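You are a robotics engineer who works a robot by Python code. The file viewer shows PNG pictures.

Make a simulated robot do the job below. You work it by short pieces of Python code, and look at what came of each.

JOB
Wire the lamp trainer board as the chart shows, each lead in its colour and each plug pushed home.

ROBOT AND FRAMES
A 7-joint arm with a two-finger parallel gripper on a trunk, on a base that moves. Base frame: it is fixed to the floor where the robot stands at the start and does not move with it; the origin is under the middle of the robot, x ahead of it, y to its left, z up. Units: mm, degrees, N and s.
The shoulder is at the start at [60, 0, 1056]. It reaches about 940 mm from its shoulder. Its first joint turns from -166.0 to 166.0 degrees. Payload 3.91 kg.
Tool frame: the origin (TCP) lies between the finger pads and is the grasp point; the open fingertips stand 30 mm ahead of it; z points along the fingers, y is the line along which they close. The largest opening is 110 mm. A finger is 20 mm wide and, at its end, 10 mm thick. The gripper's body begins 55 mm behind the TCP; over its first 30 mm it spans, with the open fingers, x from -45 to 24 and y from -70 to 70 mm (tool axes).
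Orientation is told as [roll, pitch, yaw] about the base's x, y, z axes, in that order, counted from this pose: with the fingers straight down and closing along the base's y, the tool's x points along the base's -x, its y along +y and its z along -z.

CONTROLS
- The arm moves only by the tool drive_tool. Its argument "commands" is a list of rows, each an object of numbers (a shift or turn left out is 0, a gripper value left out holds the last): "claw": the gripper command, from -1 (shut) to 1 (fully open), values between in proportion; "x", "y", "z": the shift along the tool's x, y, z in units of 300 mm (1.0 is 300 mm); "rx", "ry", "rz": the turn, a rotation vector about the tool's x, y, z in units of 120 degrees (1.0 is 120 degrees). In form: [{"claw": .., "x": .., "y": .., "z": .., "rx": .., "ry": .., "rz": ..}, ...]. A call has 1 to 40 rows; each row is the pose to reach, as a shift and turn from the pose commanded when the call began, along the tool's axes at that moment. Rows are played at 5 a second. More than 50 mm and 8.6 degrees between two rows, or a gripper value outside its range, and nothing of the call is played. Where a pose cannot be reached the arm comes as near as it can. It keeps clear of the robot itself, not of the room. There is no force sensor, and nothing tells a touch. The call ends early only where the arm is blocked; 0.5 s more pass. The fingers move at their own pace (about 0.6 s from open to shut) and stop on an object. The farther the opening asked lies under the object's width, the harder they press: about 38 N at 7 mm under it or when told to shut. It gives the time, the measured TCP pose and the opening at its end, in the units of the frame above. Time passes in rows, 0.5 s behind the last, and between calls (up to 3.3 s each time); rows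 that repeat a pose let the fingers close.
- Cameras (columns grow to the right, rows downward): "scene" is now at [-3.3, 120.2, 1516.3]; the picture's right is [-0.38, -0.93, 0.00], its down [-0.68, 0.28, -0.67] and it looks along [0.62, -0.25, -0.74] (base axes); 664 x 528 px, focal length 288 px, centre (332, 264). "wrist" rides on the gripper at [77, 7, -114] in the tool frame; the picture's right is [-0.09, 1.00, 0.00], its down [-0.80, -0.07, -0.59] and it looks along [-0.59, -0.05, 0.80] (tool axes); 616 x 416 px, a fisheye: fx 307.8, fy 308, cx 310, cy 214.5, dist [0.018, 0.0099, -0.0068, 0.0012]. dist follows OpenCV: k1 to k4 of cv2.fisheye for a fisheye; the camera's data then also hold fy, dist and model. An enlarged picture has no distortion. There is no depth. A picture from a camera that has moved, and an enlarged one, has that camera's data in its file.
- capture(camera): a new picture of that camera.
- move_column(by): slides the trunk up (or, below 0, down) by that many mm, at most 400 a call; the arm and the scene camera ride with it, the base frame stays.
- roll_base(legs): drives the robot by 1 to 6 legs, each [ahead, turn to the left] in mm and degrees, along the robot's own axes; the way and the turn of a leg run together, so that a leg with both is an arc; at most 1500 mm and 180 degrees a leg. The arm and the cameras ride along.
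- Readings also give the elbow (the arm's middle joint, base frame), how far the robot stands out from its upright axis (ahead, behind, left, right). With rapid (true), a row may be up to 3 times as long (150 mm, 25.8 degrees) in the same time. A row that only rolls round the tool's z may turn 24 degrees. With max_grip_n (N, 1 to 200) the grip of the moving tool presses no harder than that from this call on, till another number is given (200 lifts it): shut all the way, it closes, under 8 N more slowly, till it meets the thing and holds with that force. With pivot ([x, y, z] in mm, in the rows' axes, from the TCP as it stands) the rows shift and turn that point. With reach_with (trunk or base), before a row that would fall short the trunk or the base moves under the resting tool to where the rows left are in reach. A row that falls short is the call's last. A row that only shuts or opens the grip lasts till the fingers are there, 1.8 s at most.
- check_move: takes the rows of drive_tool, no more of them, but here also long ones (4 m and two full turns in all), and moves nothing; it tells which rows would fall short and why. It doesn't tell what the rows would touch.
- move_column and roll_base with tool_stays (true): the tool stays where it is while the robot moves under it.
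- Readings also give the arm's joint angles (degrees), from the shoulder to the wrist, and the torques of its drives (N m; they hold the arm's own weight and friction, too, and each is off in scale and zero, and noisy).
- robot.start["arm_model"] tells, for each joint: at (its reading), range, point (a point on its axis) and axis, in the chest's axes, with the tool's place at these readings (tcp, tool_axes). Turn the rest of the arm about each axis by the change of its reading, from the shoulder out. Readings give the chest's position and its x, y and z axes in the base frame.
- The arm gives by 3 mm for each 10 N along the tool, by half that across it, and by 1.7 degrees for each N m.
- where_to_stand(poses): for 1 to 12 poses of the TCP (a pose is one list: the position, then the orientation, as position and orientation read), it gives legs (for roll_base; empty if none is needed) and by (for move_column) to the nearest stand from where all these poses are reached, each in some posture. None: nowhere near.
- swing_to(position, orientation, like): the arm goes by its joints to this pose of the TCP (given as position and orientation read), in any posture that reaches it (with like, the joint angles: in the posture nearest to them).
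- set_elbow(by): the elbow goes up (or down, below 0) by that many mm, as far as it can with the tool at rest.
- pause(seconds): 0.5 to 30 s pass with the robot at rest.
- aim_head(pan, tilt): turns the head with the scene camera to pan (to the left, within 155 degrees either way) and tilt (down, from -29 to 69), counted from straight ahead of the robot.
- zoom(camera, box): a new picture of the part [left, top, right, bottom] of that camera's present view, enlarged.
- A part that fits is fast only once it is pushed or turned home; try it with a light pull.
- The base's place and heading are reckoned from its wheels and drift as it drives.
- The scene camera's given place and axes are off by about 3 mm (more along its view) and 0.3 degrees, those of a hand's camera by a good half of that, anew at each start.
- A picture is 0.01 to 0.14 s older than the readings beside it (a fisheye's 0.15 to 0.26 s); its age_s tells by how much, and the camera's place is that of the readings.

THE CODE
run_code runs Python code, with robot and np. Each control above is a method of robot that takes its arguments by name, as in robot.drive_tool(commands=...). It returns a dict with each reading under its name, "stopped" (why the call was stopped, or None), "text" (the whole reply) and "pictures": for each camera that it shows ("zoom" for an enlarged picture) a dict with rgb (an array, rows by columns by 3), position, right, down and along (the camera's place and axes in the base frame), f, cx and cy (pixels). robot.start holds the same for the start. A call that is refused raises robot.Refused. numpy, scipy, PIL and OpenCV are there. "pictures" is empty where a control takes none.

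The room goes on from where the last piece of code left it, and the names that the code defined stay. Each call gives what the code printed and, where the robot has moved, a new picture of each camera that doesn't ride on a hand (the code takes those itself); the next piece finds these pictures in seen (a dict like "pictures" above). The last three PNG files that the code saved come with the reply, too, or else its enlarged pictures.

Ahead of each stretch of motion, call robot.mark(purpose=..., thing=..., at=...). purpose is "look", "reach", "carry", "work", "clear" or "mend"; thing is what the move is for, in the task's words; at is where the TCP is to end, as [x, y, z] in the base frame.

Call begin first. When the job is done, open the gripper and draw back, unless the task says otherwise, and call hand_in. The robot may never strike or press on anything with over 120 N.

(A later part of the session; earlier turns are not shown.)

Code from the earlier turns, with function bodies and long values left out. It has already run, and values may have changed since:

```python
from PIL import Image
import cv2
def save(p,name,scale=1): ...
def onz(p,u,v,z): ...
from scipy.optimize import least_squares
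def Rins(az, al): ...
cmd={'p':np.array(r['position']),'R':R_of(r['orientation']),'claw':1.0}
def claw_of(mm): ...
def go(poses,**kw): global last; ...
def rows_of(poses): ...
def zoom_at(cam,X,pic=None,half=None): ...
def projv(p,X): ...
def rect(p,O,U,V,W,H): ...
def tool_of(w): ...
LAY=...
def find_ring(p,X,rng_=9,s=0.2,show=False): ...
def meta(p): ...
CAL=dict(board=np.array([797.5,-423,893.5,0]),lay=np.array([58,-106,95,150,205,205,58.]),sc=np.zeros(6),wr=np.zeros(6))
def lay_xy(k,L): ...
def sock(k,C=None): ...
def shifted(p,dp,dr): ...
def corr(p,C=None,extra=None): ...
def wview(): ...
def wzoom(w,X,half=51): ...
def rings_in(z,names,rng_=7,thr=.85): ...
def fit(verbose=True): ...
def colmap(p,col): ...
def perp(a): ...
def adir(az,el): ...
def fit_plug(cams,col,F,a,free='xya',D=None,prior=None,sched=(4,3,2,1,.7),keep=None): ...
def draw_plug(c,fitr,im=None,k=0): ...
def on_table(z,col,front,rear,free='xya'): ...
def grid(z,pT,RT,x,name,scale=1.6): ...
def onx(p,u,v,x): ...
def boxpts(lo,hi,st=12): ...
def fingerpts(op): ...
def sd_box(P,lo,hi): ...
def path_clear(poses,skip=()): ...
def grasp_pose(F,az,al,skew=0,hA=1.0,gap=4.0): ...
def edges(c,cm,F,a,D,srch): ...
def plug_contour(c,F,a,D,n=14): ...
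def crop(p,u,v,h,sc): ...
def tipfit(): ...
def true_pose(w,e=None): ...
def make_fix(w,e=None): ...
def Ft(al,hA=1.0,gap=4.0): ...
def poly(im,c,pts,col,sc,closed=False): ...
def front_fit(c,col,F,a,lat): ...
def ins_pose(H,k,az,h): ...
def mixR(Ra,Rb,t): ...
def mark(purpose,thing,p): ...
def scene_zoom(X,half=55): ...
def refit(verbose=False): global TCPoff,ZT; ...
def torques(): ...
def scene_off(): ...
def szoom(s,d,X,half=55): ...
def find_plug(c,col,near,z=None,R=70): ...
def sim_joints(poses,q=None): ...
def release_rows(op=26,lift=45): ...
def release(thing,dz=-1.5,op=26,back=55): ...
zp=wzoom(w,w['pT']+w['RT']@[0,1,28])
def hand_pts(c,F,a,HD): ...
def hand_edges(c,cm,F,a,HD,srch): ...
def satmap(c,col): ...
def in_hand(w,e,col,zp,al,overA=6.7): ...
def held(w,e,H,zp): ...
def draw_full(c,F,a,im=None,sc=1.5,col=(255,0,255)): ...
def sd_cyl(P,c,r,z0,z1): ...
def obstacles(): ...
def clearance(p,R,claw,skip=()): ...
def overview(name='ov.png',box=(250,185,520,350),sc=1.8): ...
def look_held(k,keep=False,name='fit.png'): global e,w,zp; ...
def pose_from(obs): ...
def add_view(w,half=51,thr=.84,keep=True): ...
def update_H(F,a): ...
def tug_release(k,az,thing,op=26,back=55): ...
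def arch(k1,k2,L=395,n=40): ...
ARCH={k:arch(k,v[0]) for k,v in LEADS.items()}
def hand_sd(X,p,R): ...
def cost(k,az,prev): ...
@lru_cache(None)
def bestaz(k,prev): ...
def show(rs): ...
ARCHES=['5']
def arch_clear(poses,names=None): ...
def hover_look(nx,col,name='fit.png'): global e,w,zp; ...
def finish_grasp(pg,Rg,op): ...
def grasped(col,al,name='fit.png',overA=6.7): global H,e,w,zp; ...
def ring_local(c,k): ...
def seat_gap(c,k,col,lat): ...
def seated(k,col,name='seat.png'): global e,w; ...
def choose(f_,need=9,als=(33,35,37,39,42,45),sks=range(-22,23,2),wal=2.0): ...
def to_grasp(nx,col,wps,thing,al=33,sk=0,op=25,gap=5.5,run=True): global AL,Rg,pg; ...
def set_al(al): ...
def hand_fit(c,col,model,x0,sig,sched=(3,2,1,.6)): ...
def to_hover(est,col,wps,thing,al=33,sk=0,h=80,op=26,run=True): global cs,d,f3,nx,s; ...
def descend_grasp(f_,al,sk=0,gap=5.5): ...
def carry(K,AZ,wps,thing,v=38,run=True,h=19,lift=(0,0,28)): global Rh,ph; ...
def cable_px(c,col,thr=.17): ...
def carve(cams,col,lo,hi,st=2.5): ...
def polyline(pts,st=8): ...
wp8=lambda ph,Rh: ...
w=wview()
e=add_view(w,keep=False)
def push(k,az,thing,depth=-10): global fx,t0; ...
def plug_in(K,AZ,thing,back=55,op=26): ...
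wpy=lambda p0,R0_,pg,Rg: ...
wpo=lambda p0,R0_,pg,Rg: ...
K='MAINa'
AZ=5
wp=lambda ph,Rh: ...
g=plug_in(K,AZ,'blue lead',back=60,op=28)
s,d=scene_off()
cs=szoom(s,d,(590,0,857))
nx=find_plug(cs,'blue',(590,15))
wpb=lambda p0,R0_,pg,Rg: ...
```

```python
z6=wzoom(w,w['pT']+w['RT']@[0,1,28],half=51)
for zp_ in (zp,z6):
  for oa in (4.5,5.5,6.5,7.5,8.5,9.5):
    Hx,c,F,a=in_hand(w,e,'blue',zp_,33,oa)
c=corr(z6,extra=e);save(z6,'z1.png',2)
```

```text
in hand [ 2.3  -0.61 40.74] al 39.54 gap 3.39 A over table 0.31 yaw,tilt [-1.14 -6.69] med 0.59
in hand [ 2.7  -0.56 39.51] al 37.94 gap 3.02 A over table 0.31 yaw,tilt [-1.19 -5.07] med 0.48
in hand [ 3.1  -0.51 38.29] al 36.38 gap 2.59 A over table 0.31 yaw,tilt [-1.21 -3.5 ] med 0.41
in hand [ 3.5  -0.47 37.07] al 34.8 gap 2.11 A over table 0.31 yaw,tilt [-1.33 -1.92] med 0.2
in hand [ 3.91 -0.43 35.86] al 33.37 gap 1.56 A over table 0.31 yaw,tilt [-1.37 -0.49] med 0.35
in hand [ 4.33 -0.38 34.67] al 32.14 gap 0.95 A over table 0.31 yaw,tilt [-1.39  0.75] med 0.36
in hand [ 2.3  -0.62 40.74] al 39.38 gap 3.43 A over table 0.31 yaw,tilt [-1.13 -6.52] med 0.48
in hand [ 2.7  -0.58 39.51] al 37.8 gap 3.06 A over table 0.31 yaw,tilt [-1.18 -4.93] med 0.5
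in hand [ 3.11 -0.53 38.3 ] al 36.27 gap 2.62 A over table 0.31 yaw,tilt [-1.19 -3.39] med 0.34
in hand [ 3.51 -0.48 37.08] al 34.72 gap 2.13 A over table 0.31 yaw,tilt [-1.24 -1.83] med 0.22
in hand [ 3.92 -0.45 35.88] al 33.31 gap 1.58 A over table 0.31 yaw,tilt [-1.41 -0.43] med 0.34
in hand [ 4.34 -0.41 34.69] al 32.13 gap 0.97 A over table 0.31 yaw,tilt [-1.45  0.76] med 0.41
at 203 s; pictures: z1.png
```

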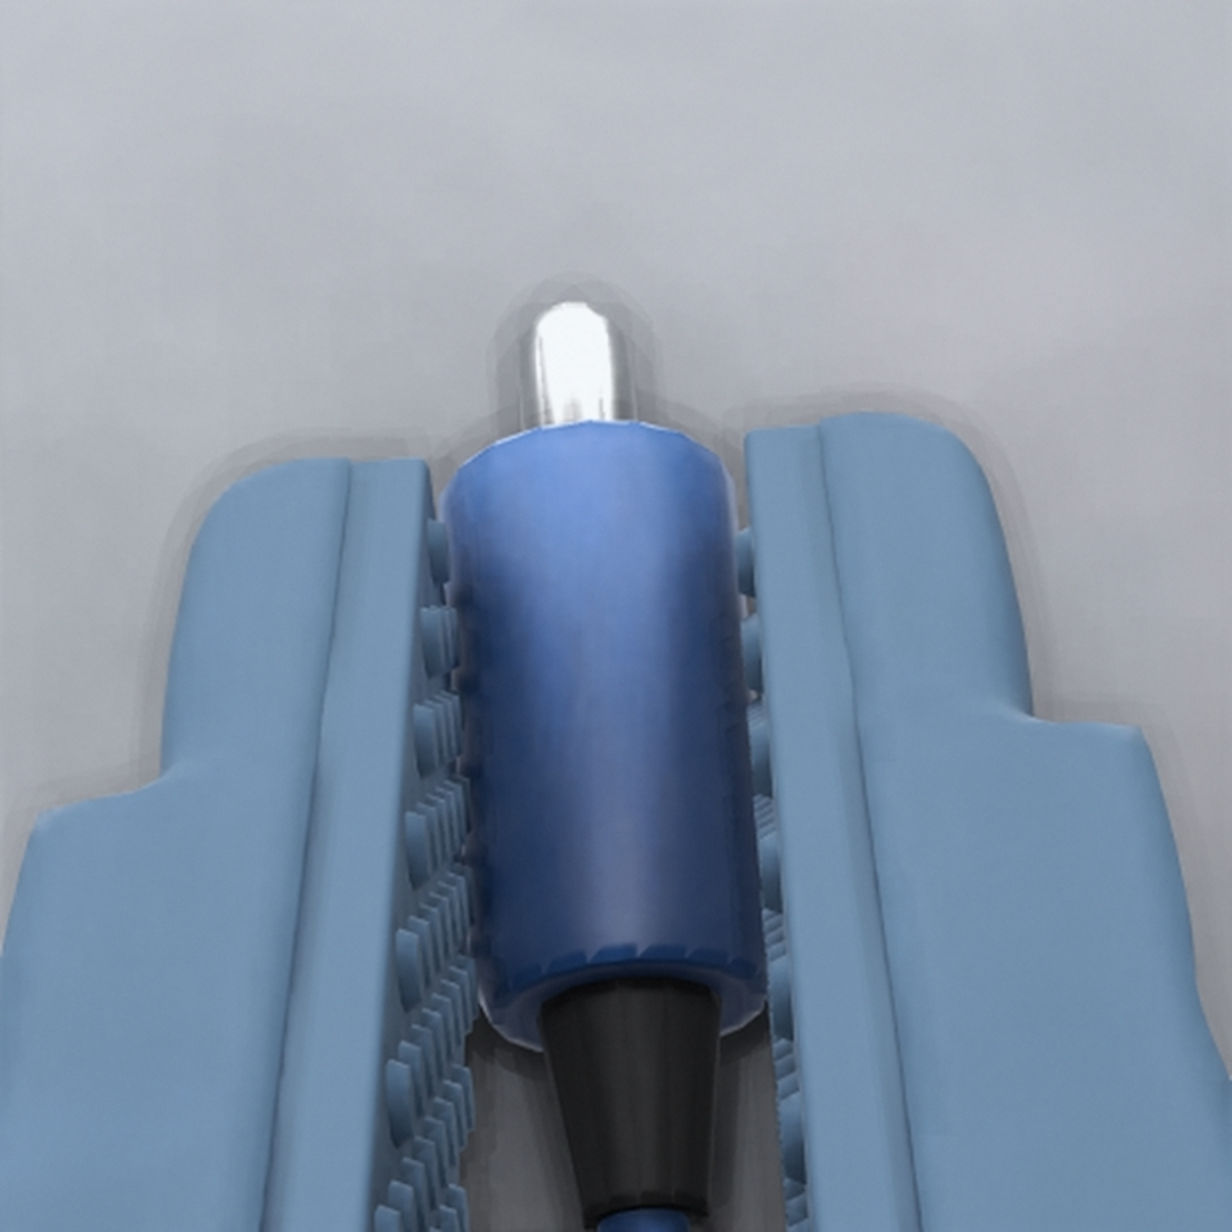

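```python
H,c,F,a=in_hand(w,e,'blue',zp,33,7.4)
K='1';AZ=82
alH=np.degrees(np.arctan2(H['a'][0],H['a'][2]))
for j in ('5','4','8','3','7','6','1','2'): ARCH[j]=ARCH[j].copy();ARCH[j][:,2]=936+(ARCH[j][:,2]-936)*1.07
R0_=cmd['R'];Rm=Rins(0,alH)
wp=lambda ph,Rh:[((565,-120,990),mixR(R0_,Rm,.28)),((575,-300,1100),mixR(R0_,Rm,.8)),((665,-455,1172),Rins(22,alH)),((765,-548,1150),Rins(66,alH)),((792,-562,1060),Rh),(ph+[0,-8,38],Rh)]
P=carry(K,AZ,wp,'blue lead',run=False,lift=(-3,0,34))
print([round(hand_sd(ARCH['3'],p,R).min()) for p,R,_ in P])
print([round(np.linalg.norm(ARCH['3']-(p+R@(H['F']+H['a']*10)),axis=1).min()) for p,R,_ in P])
print([round(np.linalg.norm(sock('MAINa')+[0,0,36]-(p+R@(H['F']-H['a']*36)))) for p,R,_ in P])
```

```text
in hand [ 3.46 -0.47 37.19] al 34.96 gap 2.16 A over table 0.31 yaw,tilt [-1.33 -2.07] med 0.2
seat {'fing': (37.6, 'board'), 'body': (42.9, 'plugDIPb'), 'cam': (58.8, 'lens2,-205')}
32 {'fing': (20.8, 'fuse', 29), 'body': (56.4, 'plugDIPb', 29), 'cam': (77.2, 'lens2,-205', 29)} {'5': (160, 0), '4': (24, 0), '10': (55, 30), '8': (55, 0), '3': (30, 28)}
every row is in reach
[[ 20.1  82.3  60.1 100.3 -10.   17.3  92.2   0. ]
 [ 26.2  56.1  58.8 114.8 -16.9  23.6  90.3   0. ]
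 [ 34.6  37.2  61.6 121.2 -27.4  30.9  80.1   0. ]
 [ 49.9  21.1  68.2 128.2 -38.   28.2  63.7   0. ]
 [ 78.1  32.1  86.6 121.7 -45.8  32.4  26.4   0. ]
 [ 74.6  58.3  89.4  99.  -48.2  51.2 -18.5   0. ]
 [ 57.5  73.9  90.6  62.3 -45.   81.3 -62.2   0. ]
 [ 47.8  86.5  85.8  47.2 -49.7  86.4 -83.7   0. ]]
[232, 239, 240, 239, 240, 248, 259, 266, 266, 261, 250, 241, 233, 218, 189, 158, 128, 101, 81, 61, 47, 41, 37, 34, 36, 36, 51, 39, 30, 34, 36, 36]
[500, 494, 476, 452, 427, 404, 383, 362, 342, 322, 302, 282, 261, 239, 211, 179, 147, 114, 86, 63, 43, 29, 28, 37, 48, 65, 89, 105, 111, 104, 103, 103]
[330, 321, 300, 274, 248, 228, 213, 200, 191, 185, 182, 182, 187, 195, 206, 221, 237, 255, 268, 276, 285, 294, 301, 307, 308, 295, 279, 261, 242, 227, 223, 223]
at 203 s; pictures: scene
```

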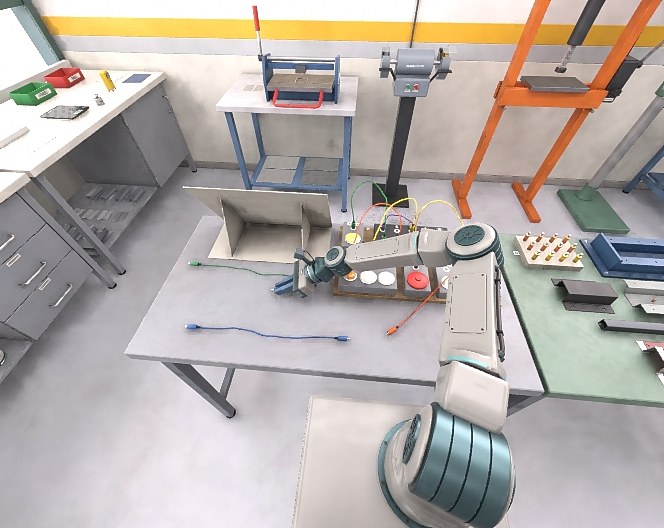

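```python
F,a=carry(K,AZ,wp,'blue lead',run=True,lift=(-3,0,34))
```

```text
seat {'fing': (37.6, 'board'), 'body': (42.9, 'plugDIPb'), 'cam': (58.8, 'lens2,-205')}
32 {'fing': (20.8, 'fuse', 29), 'body': (56.4, 'plugDIPb', 29), 'cam': (77.2, 'lens2,-205', 29)} {'5': (160, 0), '4': (24, 0), '10': (55, 30), '8': (55, 0), '3': (30, 28)}
every row is in reach
t 209.6 n 32 pos [ 797.3 -538.3  951.7] err [2.1 1.9 0.1] [-0.2 -0.1  0.2] open 12.3 q [47.6, 89.1, 83.1, 49.2, -49.9, 82.1, -84.4]
rings ['FOGb', 'MAINb', '1', '6', '7'] e [-0.15, 0.4, 0.47, -0.59, 0.19, 0.17]
slip along,side,yaw,pivot [-0.53  0.22  1.19  0.49] med 0.31 axis [-0.03 -0.02 -1.  ]
F - socket [ 1.7   1.27 21.41] tip [ 1.44  1.11 11.42]
at 210 s; pictures: scene, fit.png, ov.png
```

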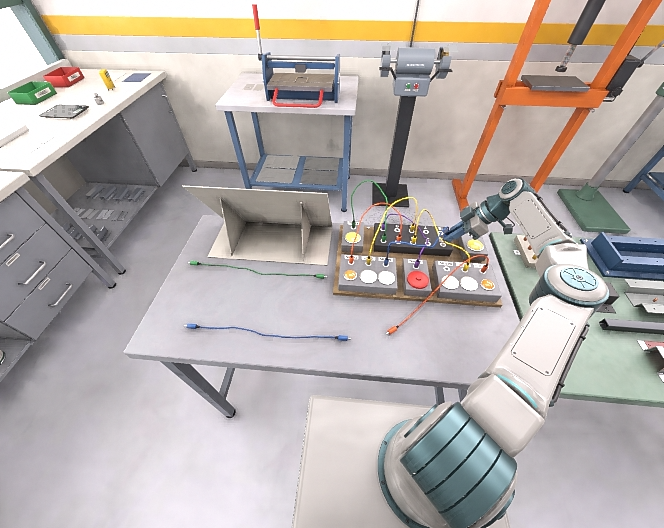

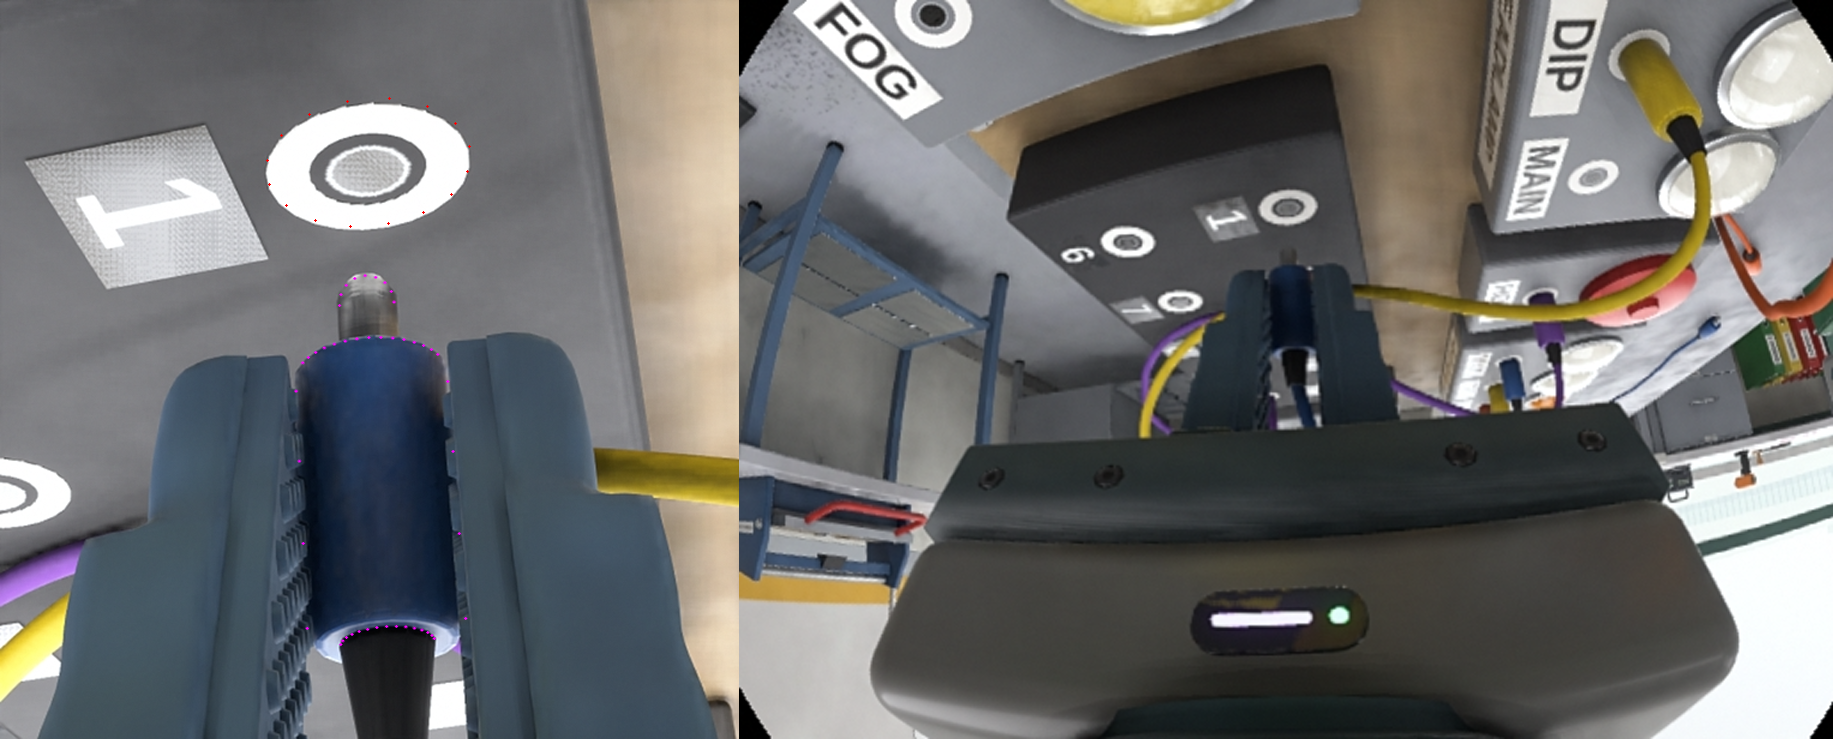

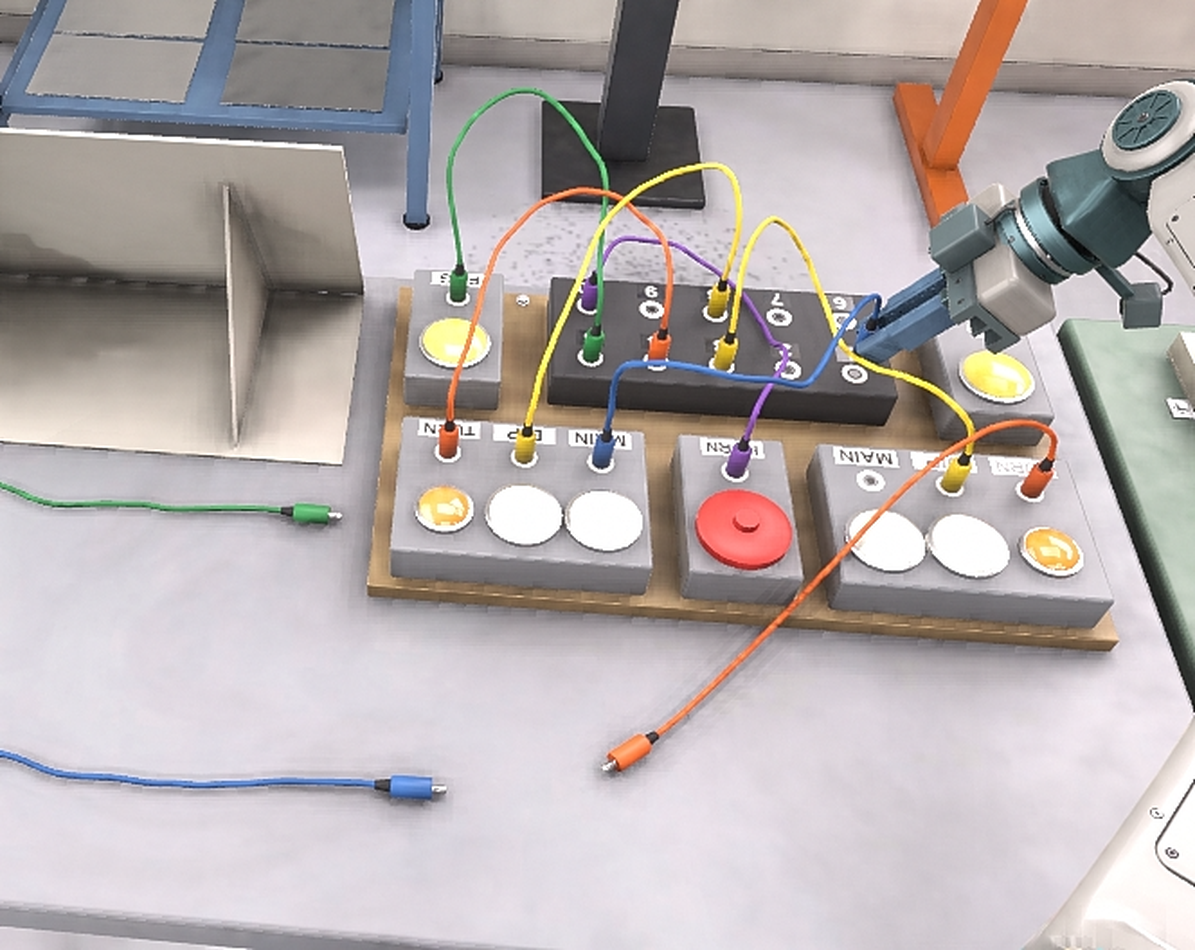

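```python
s,d=scene_off()
z1=robot.zoom(camera='scene',box=[400,195,480,270])['pictures']['zoom'];save(z1,'z1.png',1.8)
cs=shifted(corr(z1),-d,np.zeros(3));cw=corr(w,extra=e)
Xy=carve([cs,cw],'yellow',(690,-600,900),(900,-430,1100),st=2.0)
for y0 in range(-600,-430,10):
    m=(Xy[:,1]>=y0)&(Xy[:,1]<y0+10)
    if m.sum(): print(y0,m.sum(),np.median(Xy[m],0),Xy[m].min(0),Xy[m].max(0))
z2=robot.zoom(camera='wrist',box=[200,100,420,260])['pictures']['zoom'];save(z2,'z2.png',1.6)
```

```text
-600 148 [ 724. -596.  976.] [ 706. -600.  962.] [ 752. -592.  992.]
-590 298 [ 720. -584.  970.] [ 694. -590.  902.] [ 758. -582.  990.]
-580 618 [ 698. -576.  922.] [ 690. -580.  900.] [ 758. -572.  988.]
-570 293 [ 696. -568.  918.] [ 690. -570.  900.] [ 748. -562.  968.]
-560 69 [ 718. -556.  958.] [ 706. -560.  956.] [ 732. -552.  960.]
-550 96 [ 734. -546.  956.] [ 720. -550.  948.] [ 750. -542.  960.]
-540 137 [ 752. -536.  946.] [ 690. -540.  936.] [ 768. -532.  956.]
-530 120 [ 764. -526.  938.] [ 690. -530.  930.] [ 780. -522.  946.]
-520 54 [ 768. -518.  935.] [ 690. -520.  928.] [ 780. -512.  972.]
-510 83 [ 742. -504.  962.] [ 692. -510.  920.] [ 842. -502.  970.]
-500 147 [ 846. -496.  932.] [ 692. -500.  922.] [ 860. -492.  968.]
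-490 118 [ 862. -486.  944.] [ 696. -490.  928.] [ 870. -482.  956.]
-480 99 [ 704. -474.  926.] [ 696. -480.  920.] [ 872. -472.  956.]
-470 252 [ 702. -466.  922.] [ 690. -470.  914.] [ 720. -462.  928.]
-460 284 [ 708. -456.  918.] [ 690. -460.  906.] [ 728. -452.  924.]
-450 317 [ 730. -444.  912.] [ 708. -450.  900.] [ 890. -442.  946.]
-440 440 [ 878. -438.  910.] [ 714. -440.  900.] [ 894. -432.  944.]
at 210 s; pictures: z1.png, z2.png
```

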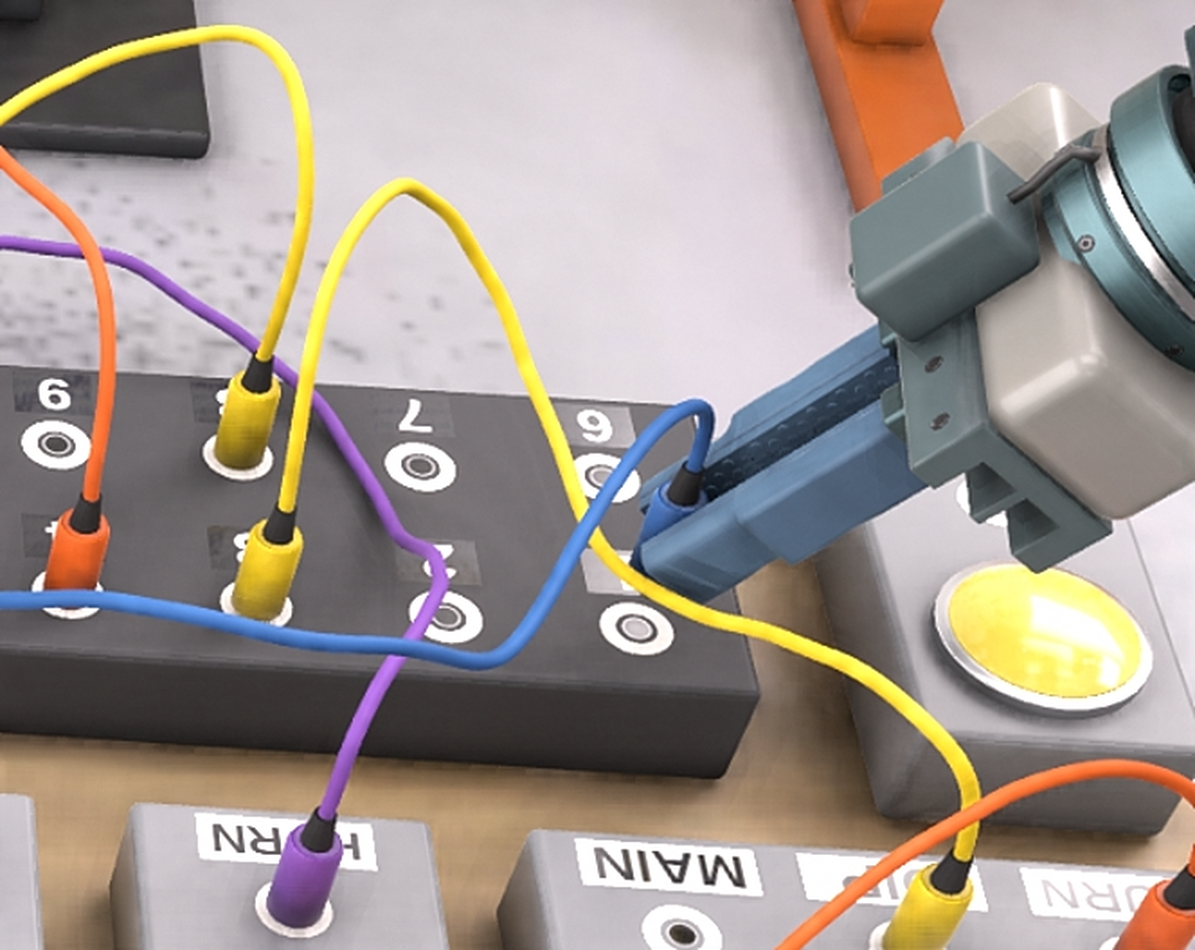

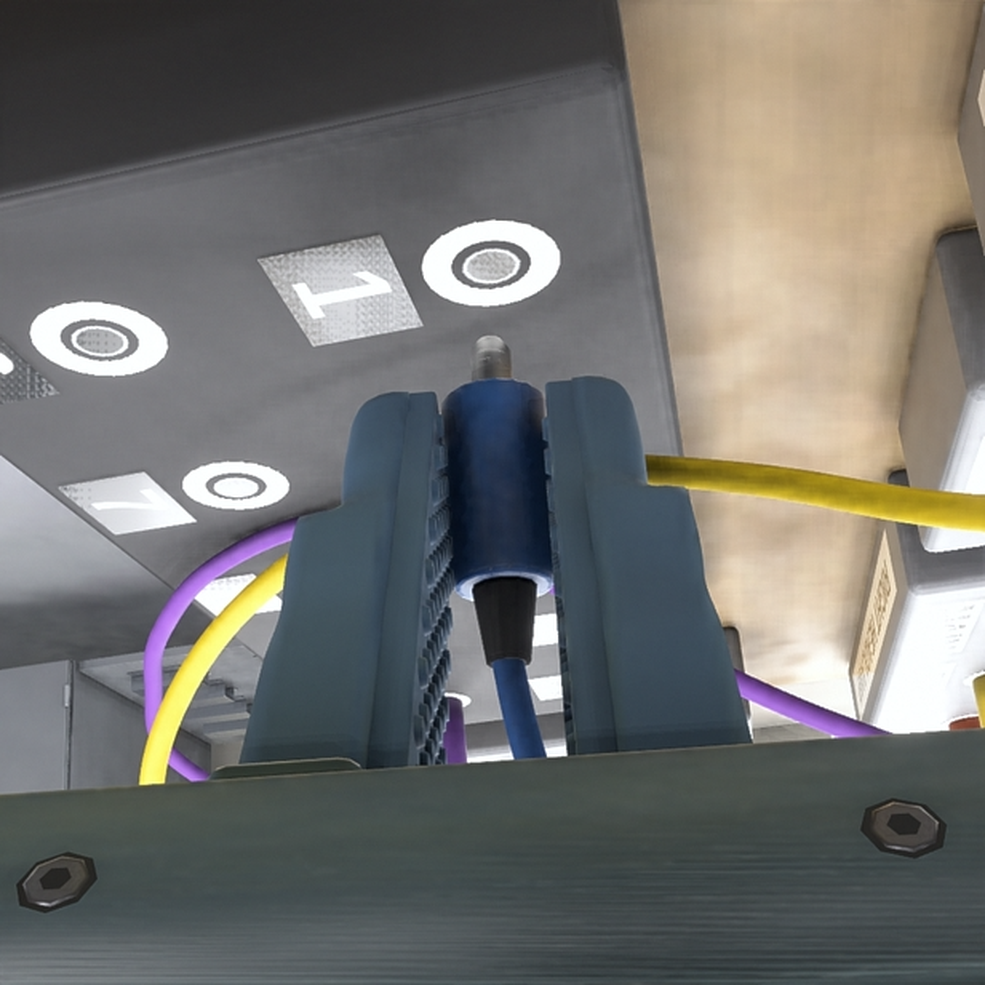

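```python
F,a=look_held(K,keep=False);update_H(F,a);print(H['F'],'gap',H['a']@(H['F']-[10,0,30]))
for m,k,uv in rings_in(wzoom(w,sock('1')),['1'],6,.8): print(k,m,onz(corr(wzoom(w,sock('1')),extra=e),*uv,CAL['board'][2])-sock(k))
```

```text
rings ['FOGb', 'MAINb', '1', '6', '7'] e [-0.5, -0.17, -0.19, 0.0, 0.0, -0.1]
slip along,side,yaw,pivot [ 0.44 -0.17  0.02  0.  ] med 0.29 axis [-0.02 -0.01 -1.  ]
F - socket [ 1.51  0.96 20.97] tip [ 1.28  0.91 10.97]
[ 3.5 -0.1 37. ] gap 1.9871545611346146
1 {'position': array([ 774.6, -665. , 1003.4]), 'right': array([-1. ,  0.2,  0.1]), 'down': array([0.1, 0.3, 0.9]), 'along': array([ 0.2,  0.9, -0.3]), 'f': 1667.2, 'cx': 307.8, 'cy': 841.5, 'age_s': 0.243, 'pT': array([ 797.9, -538.9,  952.8]), 'RT': array([[-0.1, -1. ,  0.1],
       [-0.8,  0.1,  0.6],
       [-0.6,  0. , -0.8]])} [ 0. -0.  0.]
at 210 s; pictures: fit.png
```

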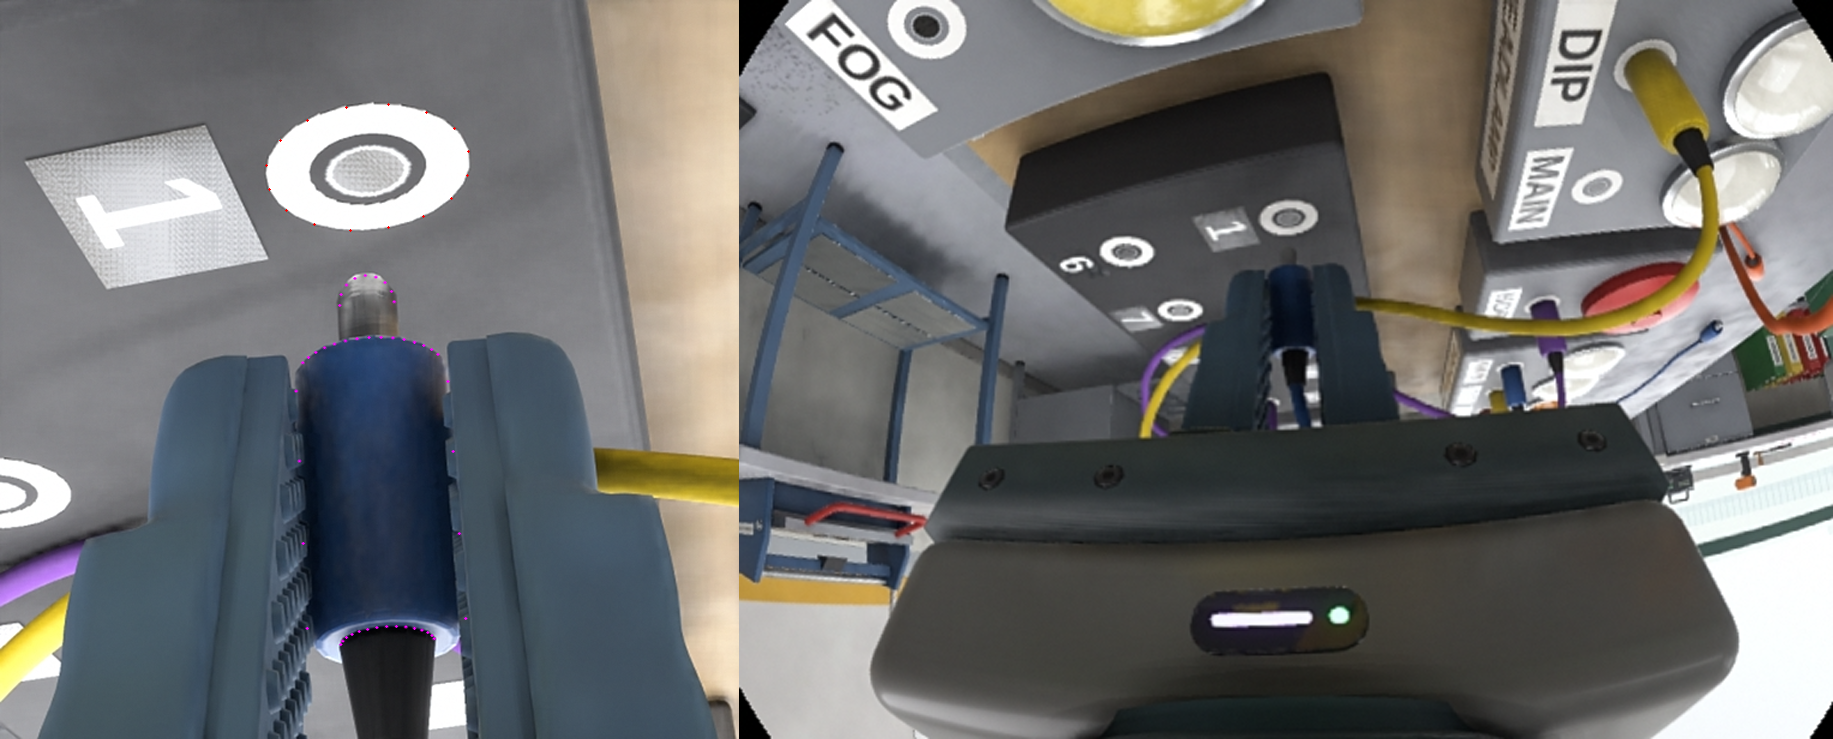

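```python
g=plug_in(K,AZ,'blue lead',back=60,op=26);print(g)
z1=robot.zoom(camera='scene',box=[365,185,495,285])['pictures']['zoom'];save(z1,'z1.png',1.8)
```

```text
cmd-true [-1.96 -1.03 -1.87] [-0.01 -0.04 -0.13]
t 211.7 n 7 pos [ 793.6 -541.1  931.3] err [ 0.6  0.2 10.8] [ 0.9 -0.6 -0.3] open 12.3 q [49.1, 91.1, 82.6, 50.8, -49.6, 78.7, -86.0]
torque change [ 0.8 11.6 -8.   0.3 -2.6  0.6 -0.1]
rings ['FOGb', 'MAINb', '6'] e [0.57, -0.39, -0.03, -0.1, 0.06, 0.04]
slip along,side,yaw,pivot [-0.09  0.05  0.18 -0.61] med 0.3 axis [ 0.01  0.03 -1.  ]
F - socket [-0.14  0.17  0.22] tip [-0.07  0.45 -9.77]
SEAT 1 gap -0.01 side 0.16 med 0.95 ring shift [-0.1  0.   0. ]
t 213.5 n 6 pos [ 788.2 -577.6  983.9] err [ 0.1 -1.8  3.1] [ 0.1 -0.2  0.4] open 26.3 q [49.4, 86.6, 82.9, 46.1, -47.0, 85.3, -88.4]
rings ['FOGb', 'MAINb', '6'] e [-0.1, 0.91, -3.07, 0.08, 0.05, -0.07]
SEAT 1 gap 0.07 side -0.05 med 0.89 ring shift [0.1 0.  0. ]
0.06832794668215213
at 214 s; pictures: scene, fit.png, seat.png, z1.png
```

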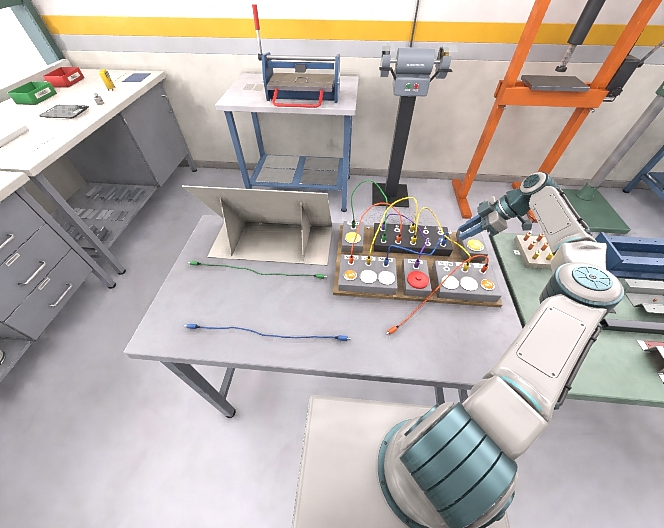

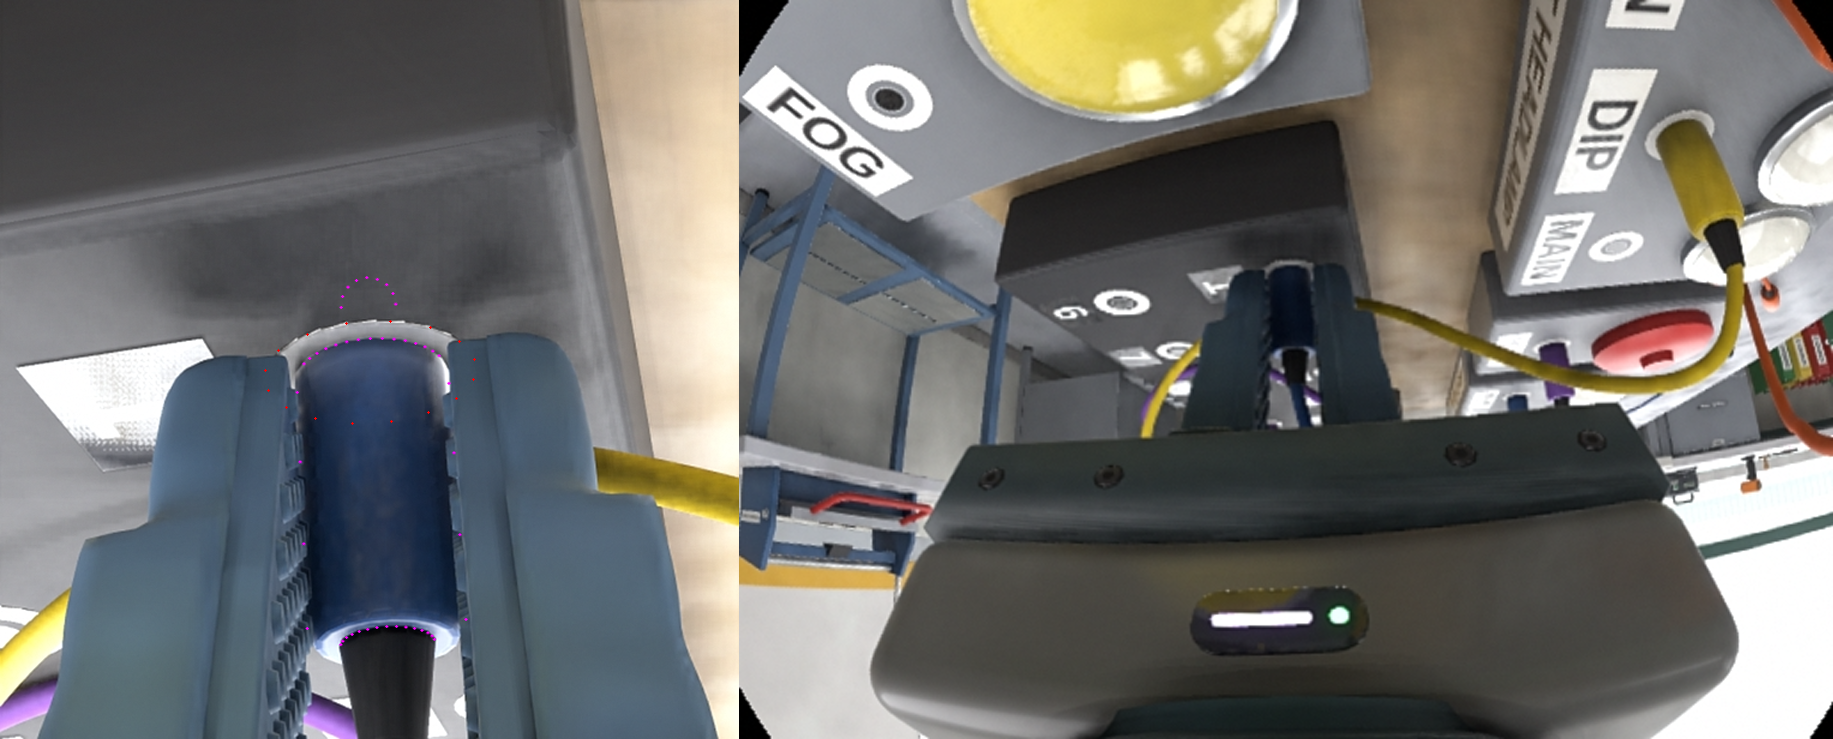

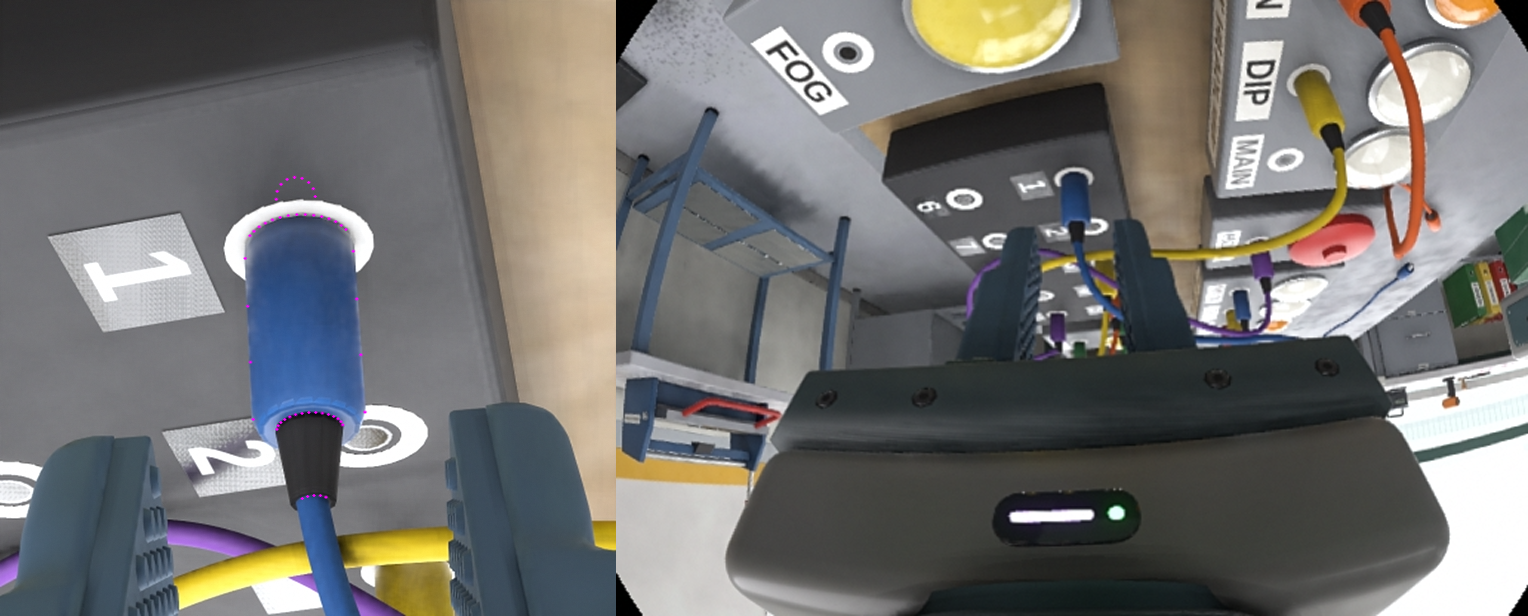

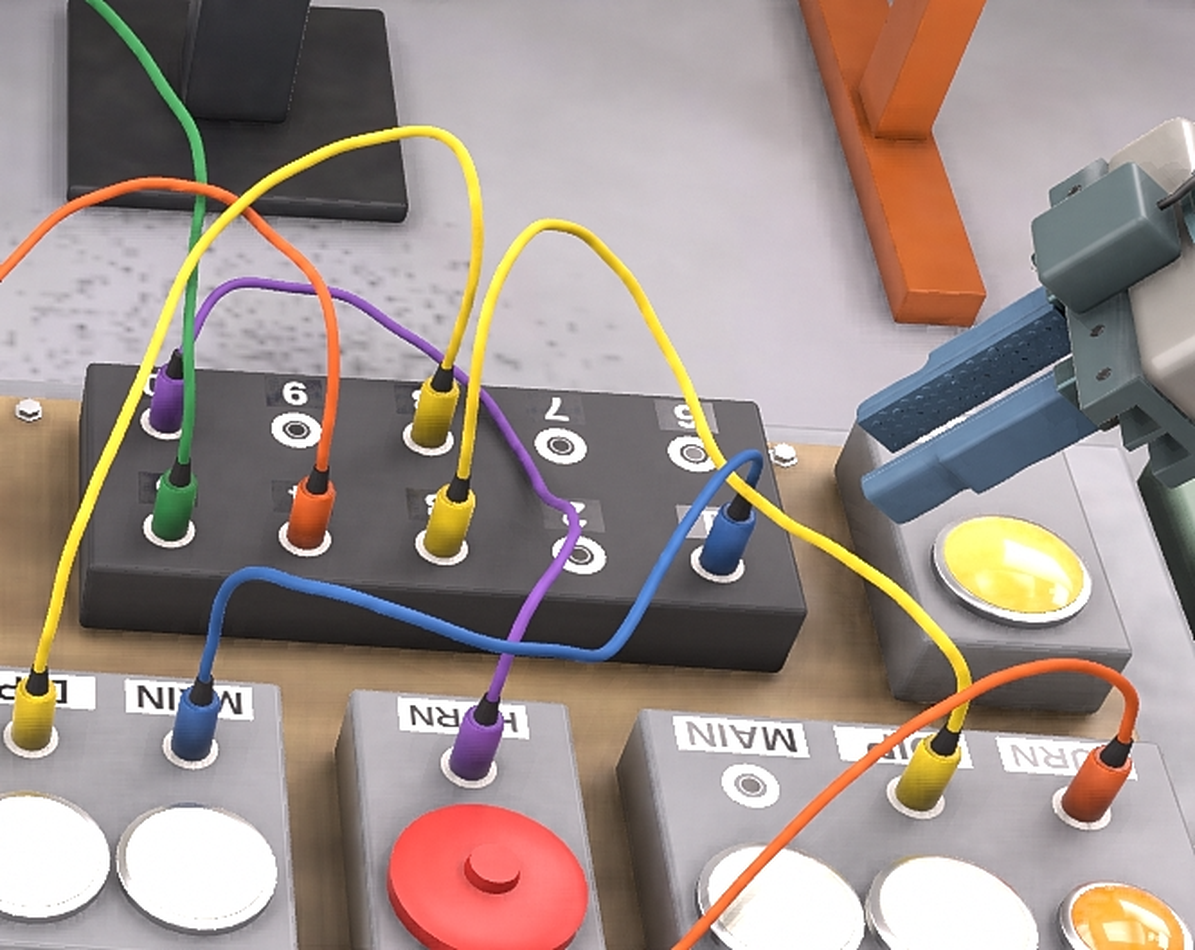

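```python
ARCHES.append('1')
s,d=scene_off();cs=shifted(corr(z1),-d,np.zeros(3));cw=corr(w,extra=e)
def dpoly(U,V):
    A=V[:-1];B=V[1:]-A;t=np.clip(((U[:,None]-A)*B).sum(2)/((B*B).sum(1)+1e-9),0,1);return np.linalg.norm(U[:,None]-A-t[...,None]*B,axis=2).min(1)
def fit_cable(ka,kb,views,init,L=388,n=33,wb=.25):
    Xa,Xb=sock(ka)+[0,0,36],sock(kb)+[0,0,36];X0=polyline([Xa]+list(init)+[Xb],1);X0=X0[np.linspace(0,len(X0)-1,n).astype(int)]
    def full(x): return np.vstack([Xa,x.reshape(-1,3),Xb])
    def f(x):
        X=full(x);r=[(np.linalg.norm(np.diff(X,axis=0),axis=1)-L/(n-1))*1.5];Y=np.vstack([Xa-[0,0,L/(n-1)],X,Xb-[0,0,L/(n-1)]]);r.append((np.diff(Y,2,axis=0)*wb).ravel())
        for c,tr,both,sc in views:
            U=np.array(projv(c,X)).T;r.append(dpoly(tr,U)*sc)
            if both: r.append(dpoly(U,tr)*sc)
        return np.concatenate(r)
    s_=least_squares(f,X0[1:-1].ravel(),max_nfev=80);print('cost',round(s_.cost,1));return full(s_.x)
ty=np.array([(460,480),(470,380),(490,290),(520,240),(550,227),(600,250),(640,300),(680,380),(710,445),(740,490),(800,530),(880,580),(930,630),(962,680),(955,725)])/1.8
tb=np.array([(742,492),(757,465),(745,455),(715,485),(670,555),(630,630),(605,655),(520,648),(430,618),(330,588),(255,573),(228,590),(212,640),(205,680)])/1.8
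wy=(np.array([(1338,150),(1338,190),(1320,222),(1280,243),(1230,252),(1160,254),(1100,257),(1060,263),(1042,270)])-[616,0])/(912/616)
wb_=(np.array([(1078,245),(1083,275),(1098,298),(1118,312),(1195,340),(1240,338),(1295,338)])-[616,0])/(912/616)
Y3=fit_cable('3','DIPb',[(cs,ty,True,.5),(cw,wy,False,.6)],[(805,-425,990),(845,-445,1010),(860,-485,965),(800,-510,940),(735,-545,958),(700,-565,962)])
B1=fit_cable('1','MAINa',[(cs,tb,True,.5),(cw,wb_,False,.6)],[(790,-515,965),(745,-480,960),(690,-440,970),(690,-380,975),(700,-335,975)])
print(Y3[::2]);print(B1[::2])
def plan_view(name='plan.png',extra=()):
    im=np.full((900,1100,3),255,'u1');uv=lambda X:(int((-150-X[1])*2),int((930-X[0])*2.2))
    for k in LAY: cv2.circle(im,uv(sock(k)),15,(0,0,0),2);cv2.putText(im,k,(uv(sock(k))[0]+16,uv(sock(k))[1]-12),0,.55,(0,0,0),1)
    C={'5':(0,150,0),'4':(255,120,0),'10':(150,0,200),'8':(200,180,0),'3':(200,180,0),'1':(0,60,220),'7':(255,120,0),'6':(0,60,220),'2':(0,150,0)}
    for j in ARCHES:
        for i,X in enumerate(ARCH[j]):
            cv2.circle(im,uv(X),3,C.get(j,(0,0,0)),-1)
            if i%5==2: cv2.putText(im,str(int(X[2]-900)),(uv(X)[0]+5,uv(X)[1]+12),0,.45,C.get(j,(0,0,0)),1)
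    Image.fromarray(im).save(name)
ARCH['3']=polyline(Y3,7);ARCH['1']=polyline(B1,7);plan_view()
```

```text
cost 12.4
cost 9.0
[[ 797.5 -421.9  936.1]
 [ 801.4 -418.5  959.7]
 [ 812.4 -418.3  981.1]
 [ 831.1 -422.6  995.5]
 [ 852.2 -433.4  999.2]
 [ 869.1 -449.   992.3]
 [ 873.5 -469.   979.7]
 [ 865.  -486.   964.9]
 [ 848.5 -498.   951.9]
 [ 827.8 -507.1  943.2]
 [ 805.  -514.4  940.2]
 [ 782.7 -522.5  944.6]
 [ 761.9 -533.1  951.3]
 [ 741.2 -543.7  958.4]
 [ 719.8 -554.2  962.4]
 [ 700.2 -566.7  957.4]
 [ 691.6 -571.9  936.1]]
[[ 797.5 -521.9  936.1]
 [ 793.  -516.   958.1]
 [ 775.6 -505.4  971.1]
 [ 756.  -492.8  977.4]
 [ 735.  -480.7  977.4]
 [ 713.8 -469.   975.2]
 [ 692.  -458.3  975.2]
 [ 672.4 -445.6  981.3]
 [ 659.4 -430.   994.6]
 [ 649.1 -411.5 1006.2]
 [ 645.5 -390.2 1017. ]
 [ 648.9 -366.8 1021.7]
 [ 659.5 -345.7 1017.5]
 [ 674.6 -332.2 1004.8]
 [ 685.9 -327.1  984.1]
 [ 690.7 -326.7  960.3]
 [ 691.4 -326.9  936.1]]
at 214 s; pictures: plan.png
```

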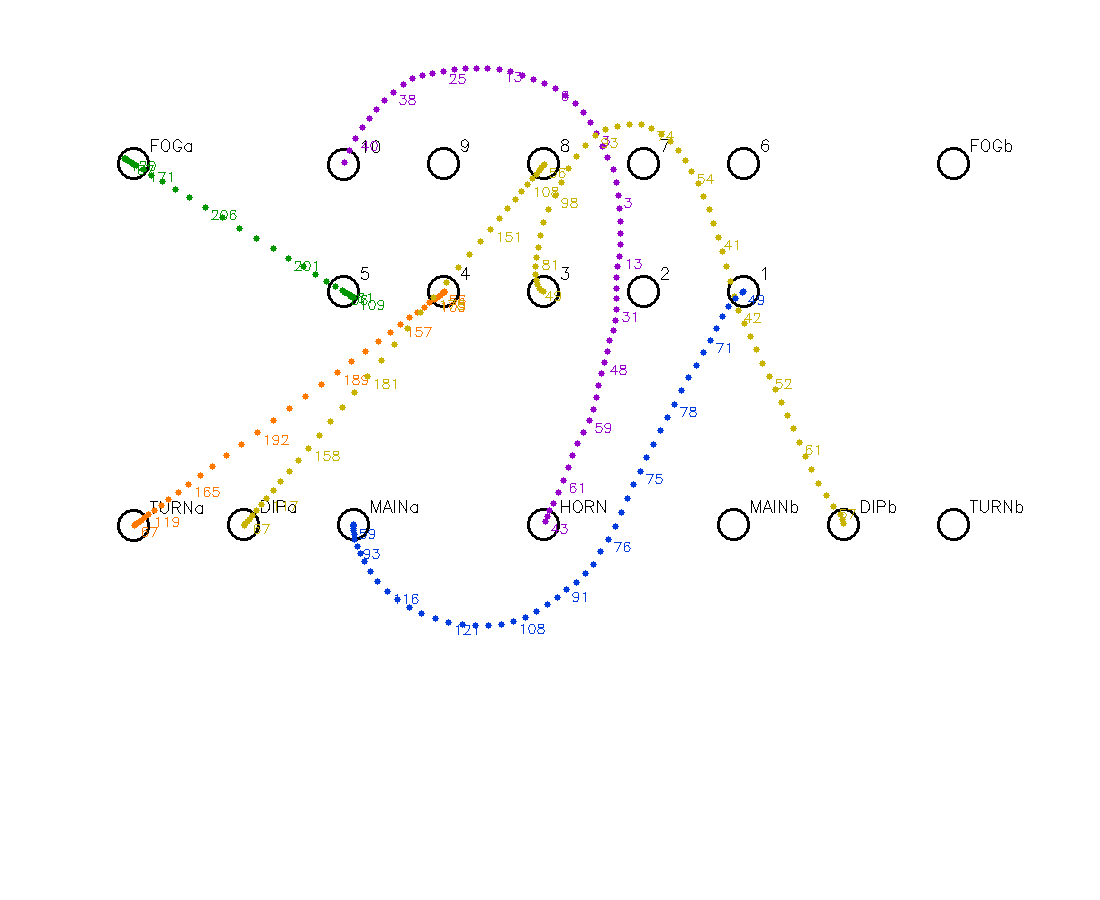

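```python
cs=szoom(s,d,(480,-350,857));nx=find_plug(cs,'orange',(477,-345))
ARCH['tmp']=polyline([sock('TURNb')+[0,0,36],(688,-615,968),(668,-585,975),(610,-510,940),(550,-430,890),nx['F']-nx['a']*40+[0,0,4]])
Rm=Rins(0,35)
wpo=lambda p0,R0_,pg,Rg:[((765,-600,1040),Rins(68,35)),((660,-560,1070),Rins(15,35)),((560,-470,1030),mixR(Rm,Rg,.5)),(pg+[0,-8,80],Rg)]
ARCHES.append('tmp');P=to_grasp(nx,'orange',wpo,'orange lead',al=33,sk=-15,op=31,gap=5.5,run=False);print([round(hand_sd(ARCH['tmp'],p,R).min()) for p,R,_ in P]);ARCHES.remove('tmp')
```

```text
orange plug [ 477.8 -335.6  857.1] az 128.4 med 0.09 n 50
at grasp {'fing': (57.2, 'horn'), 'body': (13.6, 'horn'), 'cam': (100.0, 'hornc')}
30 {'fing': (26.0, 'table', 25), 'body': (20.4, 'hornc', 25), 'cam': (121.8, 'hornc', 25)} {'5': (226, 18), '4': (188, 0), '10': (105, 25), '8': (153, 0), '3': (37, 0), '1': (53, 0), 'tmp': (-2, 28)}
every row is in reach
[[ 53.2  84.9  83.   51.5 -46.6  82.3 -82.8   0. ]
 [ 72.9  72.3  81.2  86.4 -47.8  55.5 -44.4   0. ]
 [ 79.   46.9  68.5 113.7 -52.5  23.7  -0.2   0. ]
 [ 74.5  40.8  66.1 115.5 -38.   38.   18.3   0. ]
 [ 68.   41.8  61.1 116.  -25.1  49.1  36.2   0. ]
 [ 64.7  50.4  57.4 117.  -11.4  56.6  48.1   0. ]
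 [ 59.8  66.9  48.7 114.7  -4.6  54.4  54.3   0. ]
 [ 57.6  72.4  45.2 111.9  -7.2  51.8  52.7   0. ]]
[70, 79, 76, 73, 72, 71, 70, 68, 65, 63, 63, 66, 66, 68, 71, 73, 76, 81, 87, 91, 93, 88, 75, 57, 23, 8, 3, 1, -2, -2]
at 214 s; pictures: scene, 912_zoom.png
```

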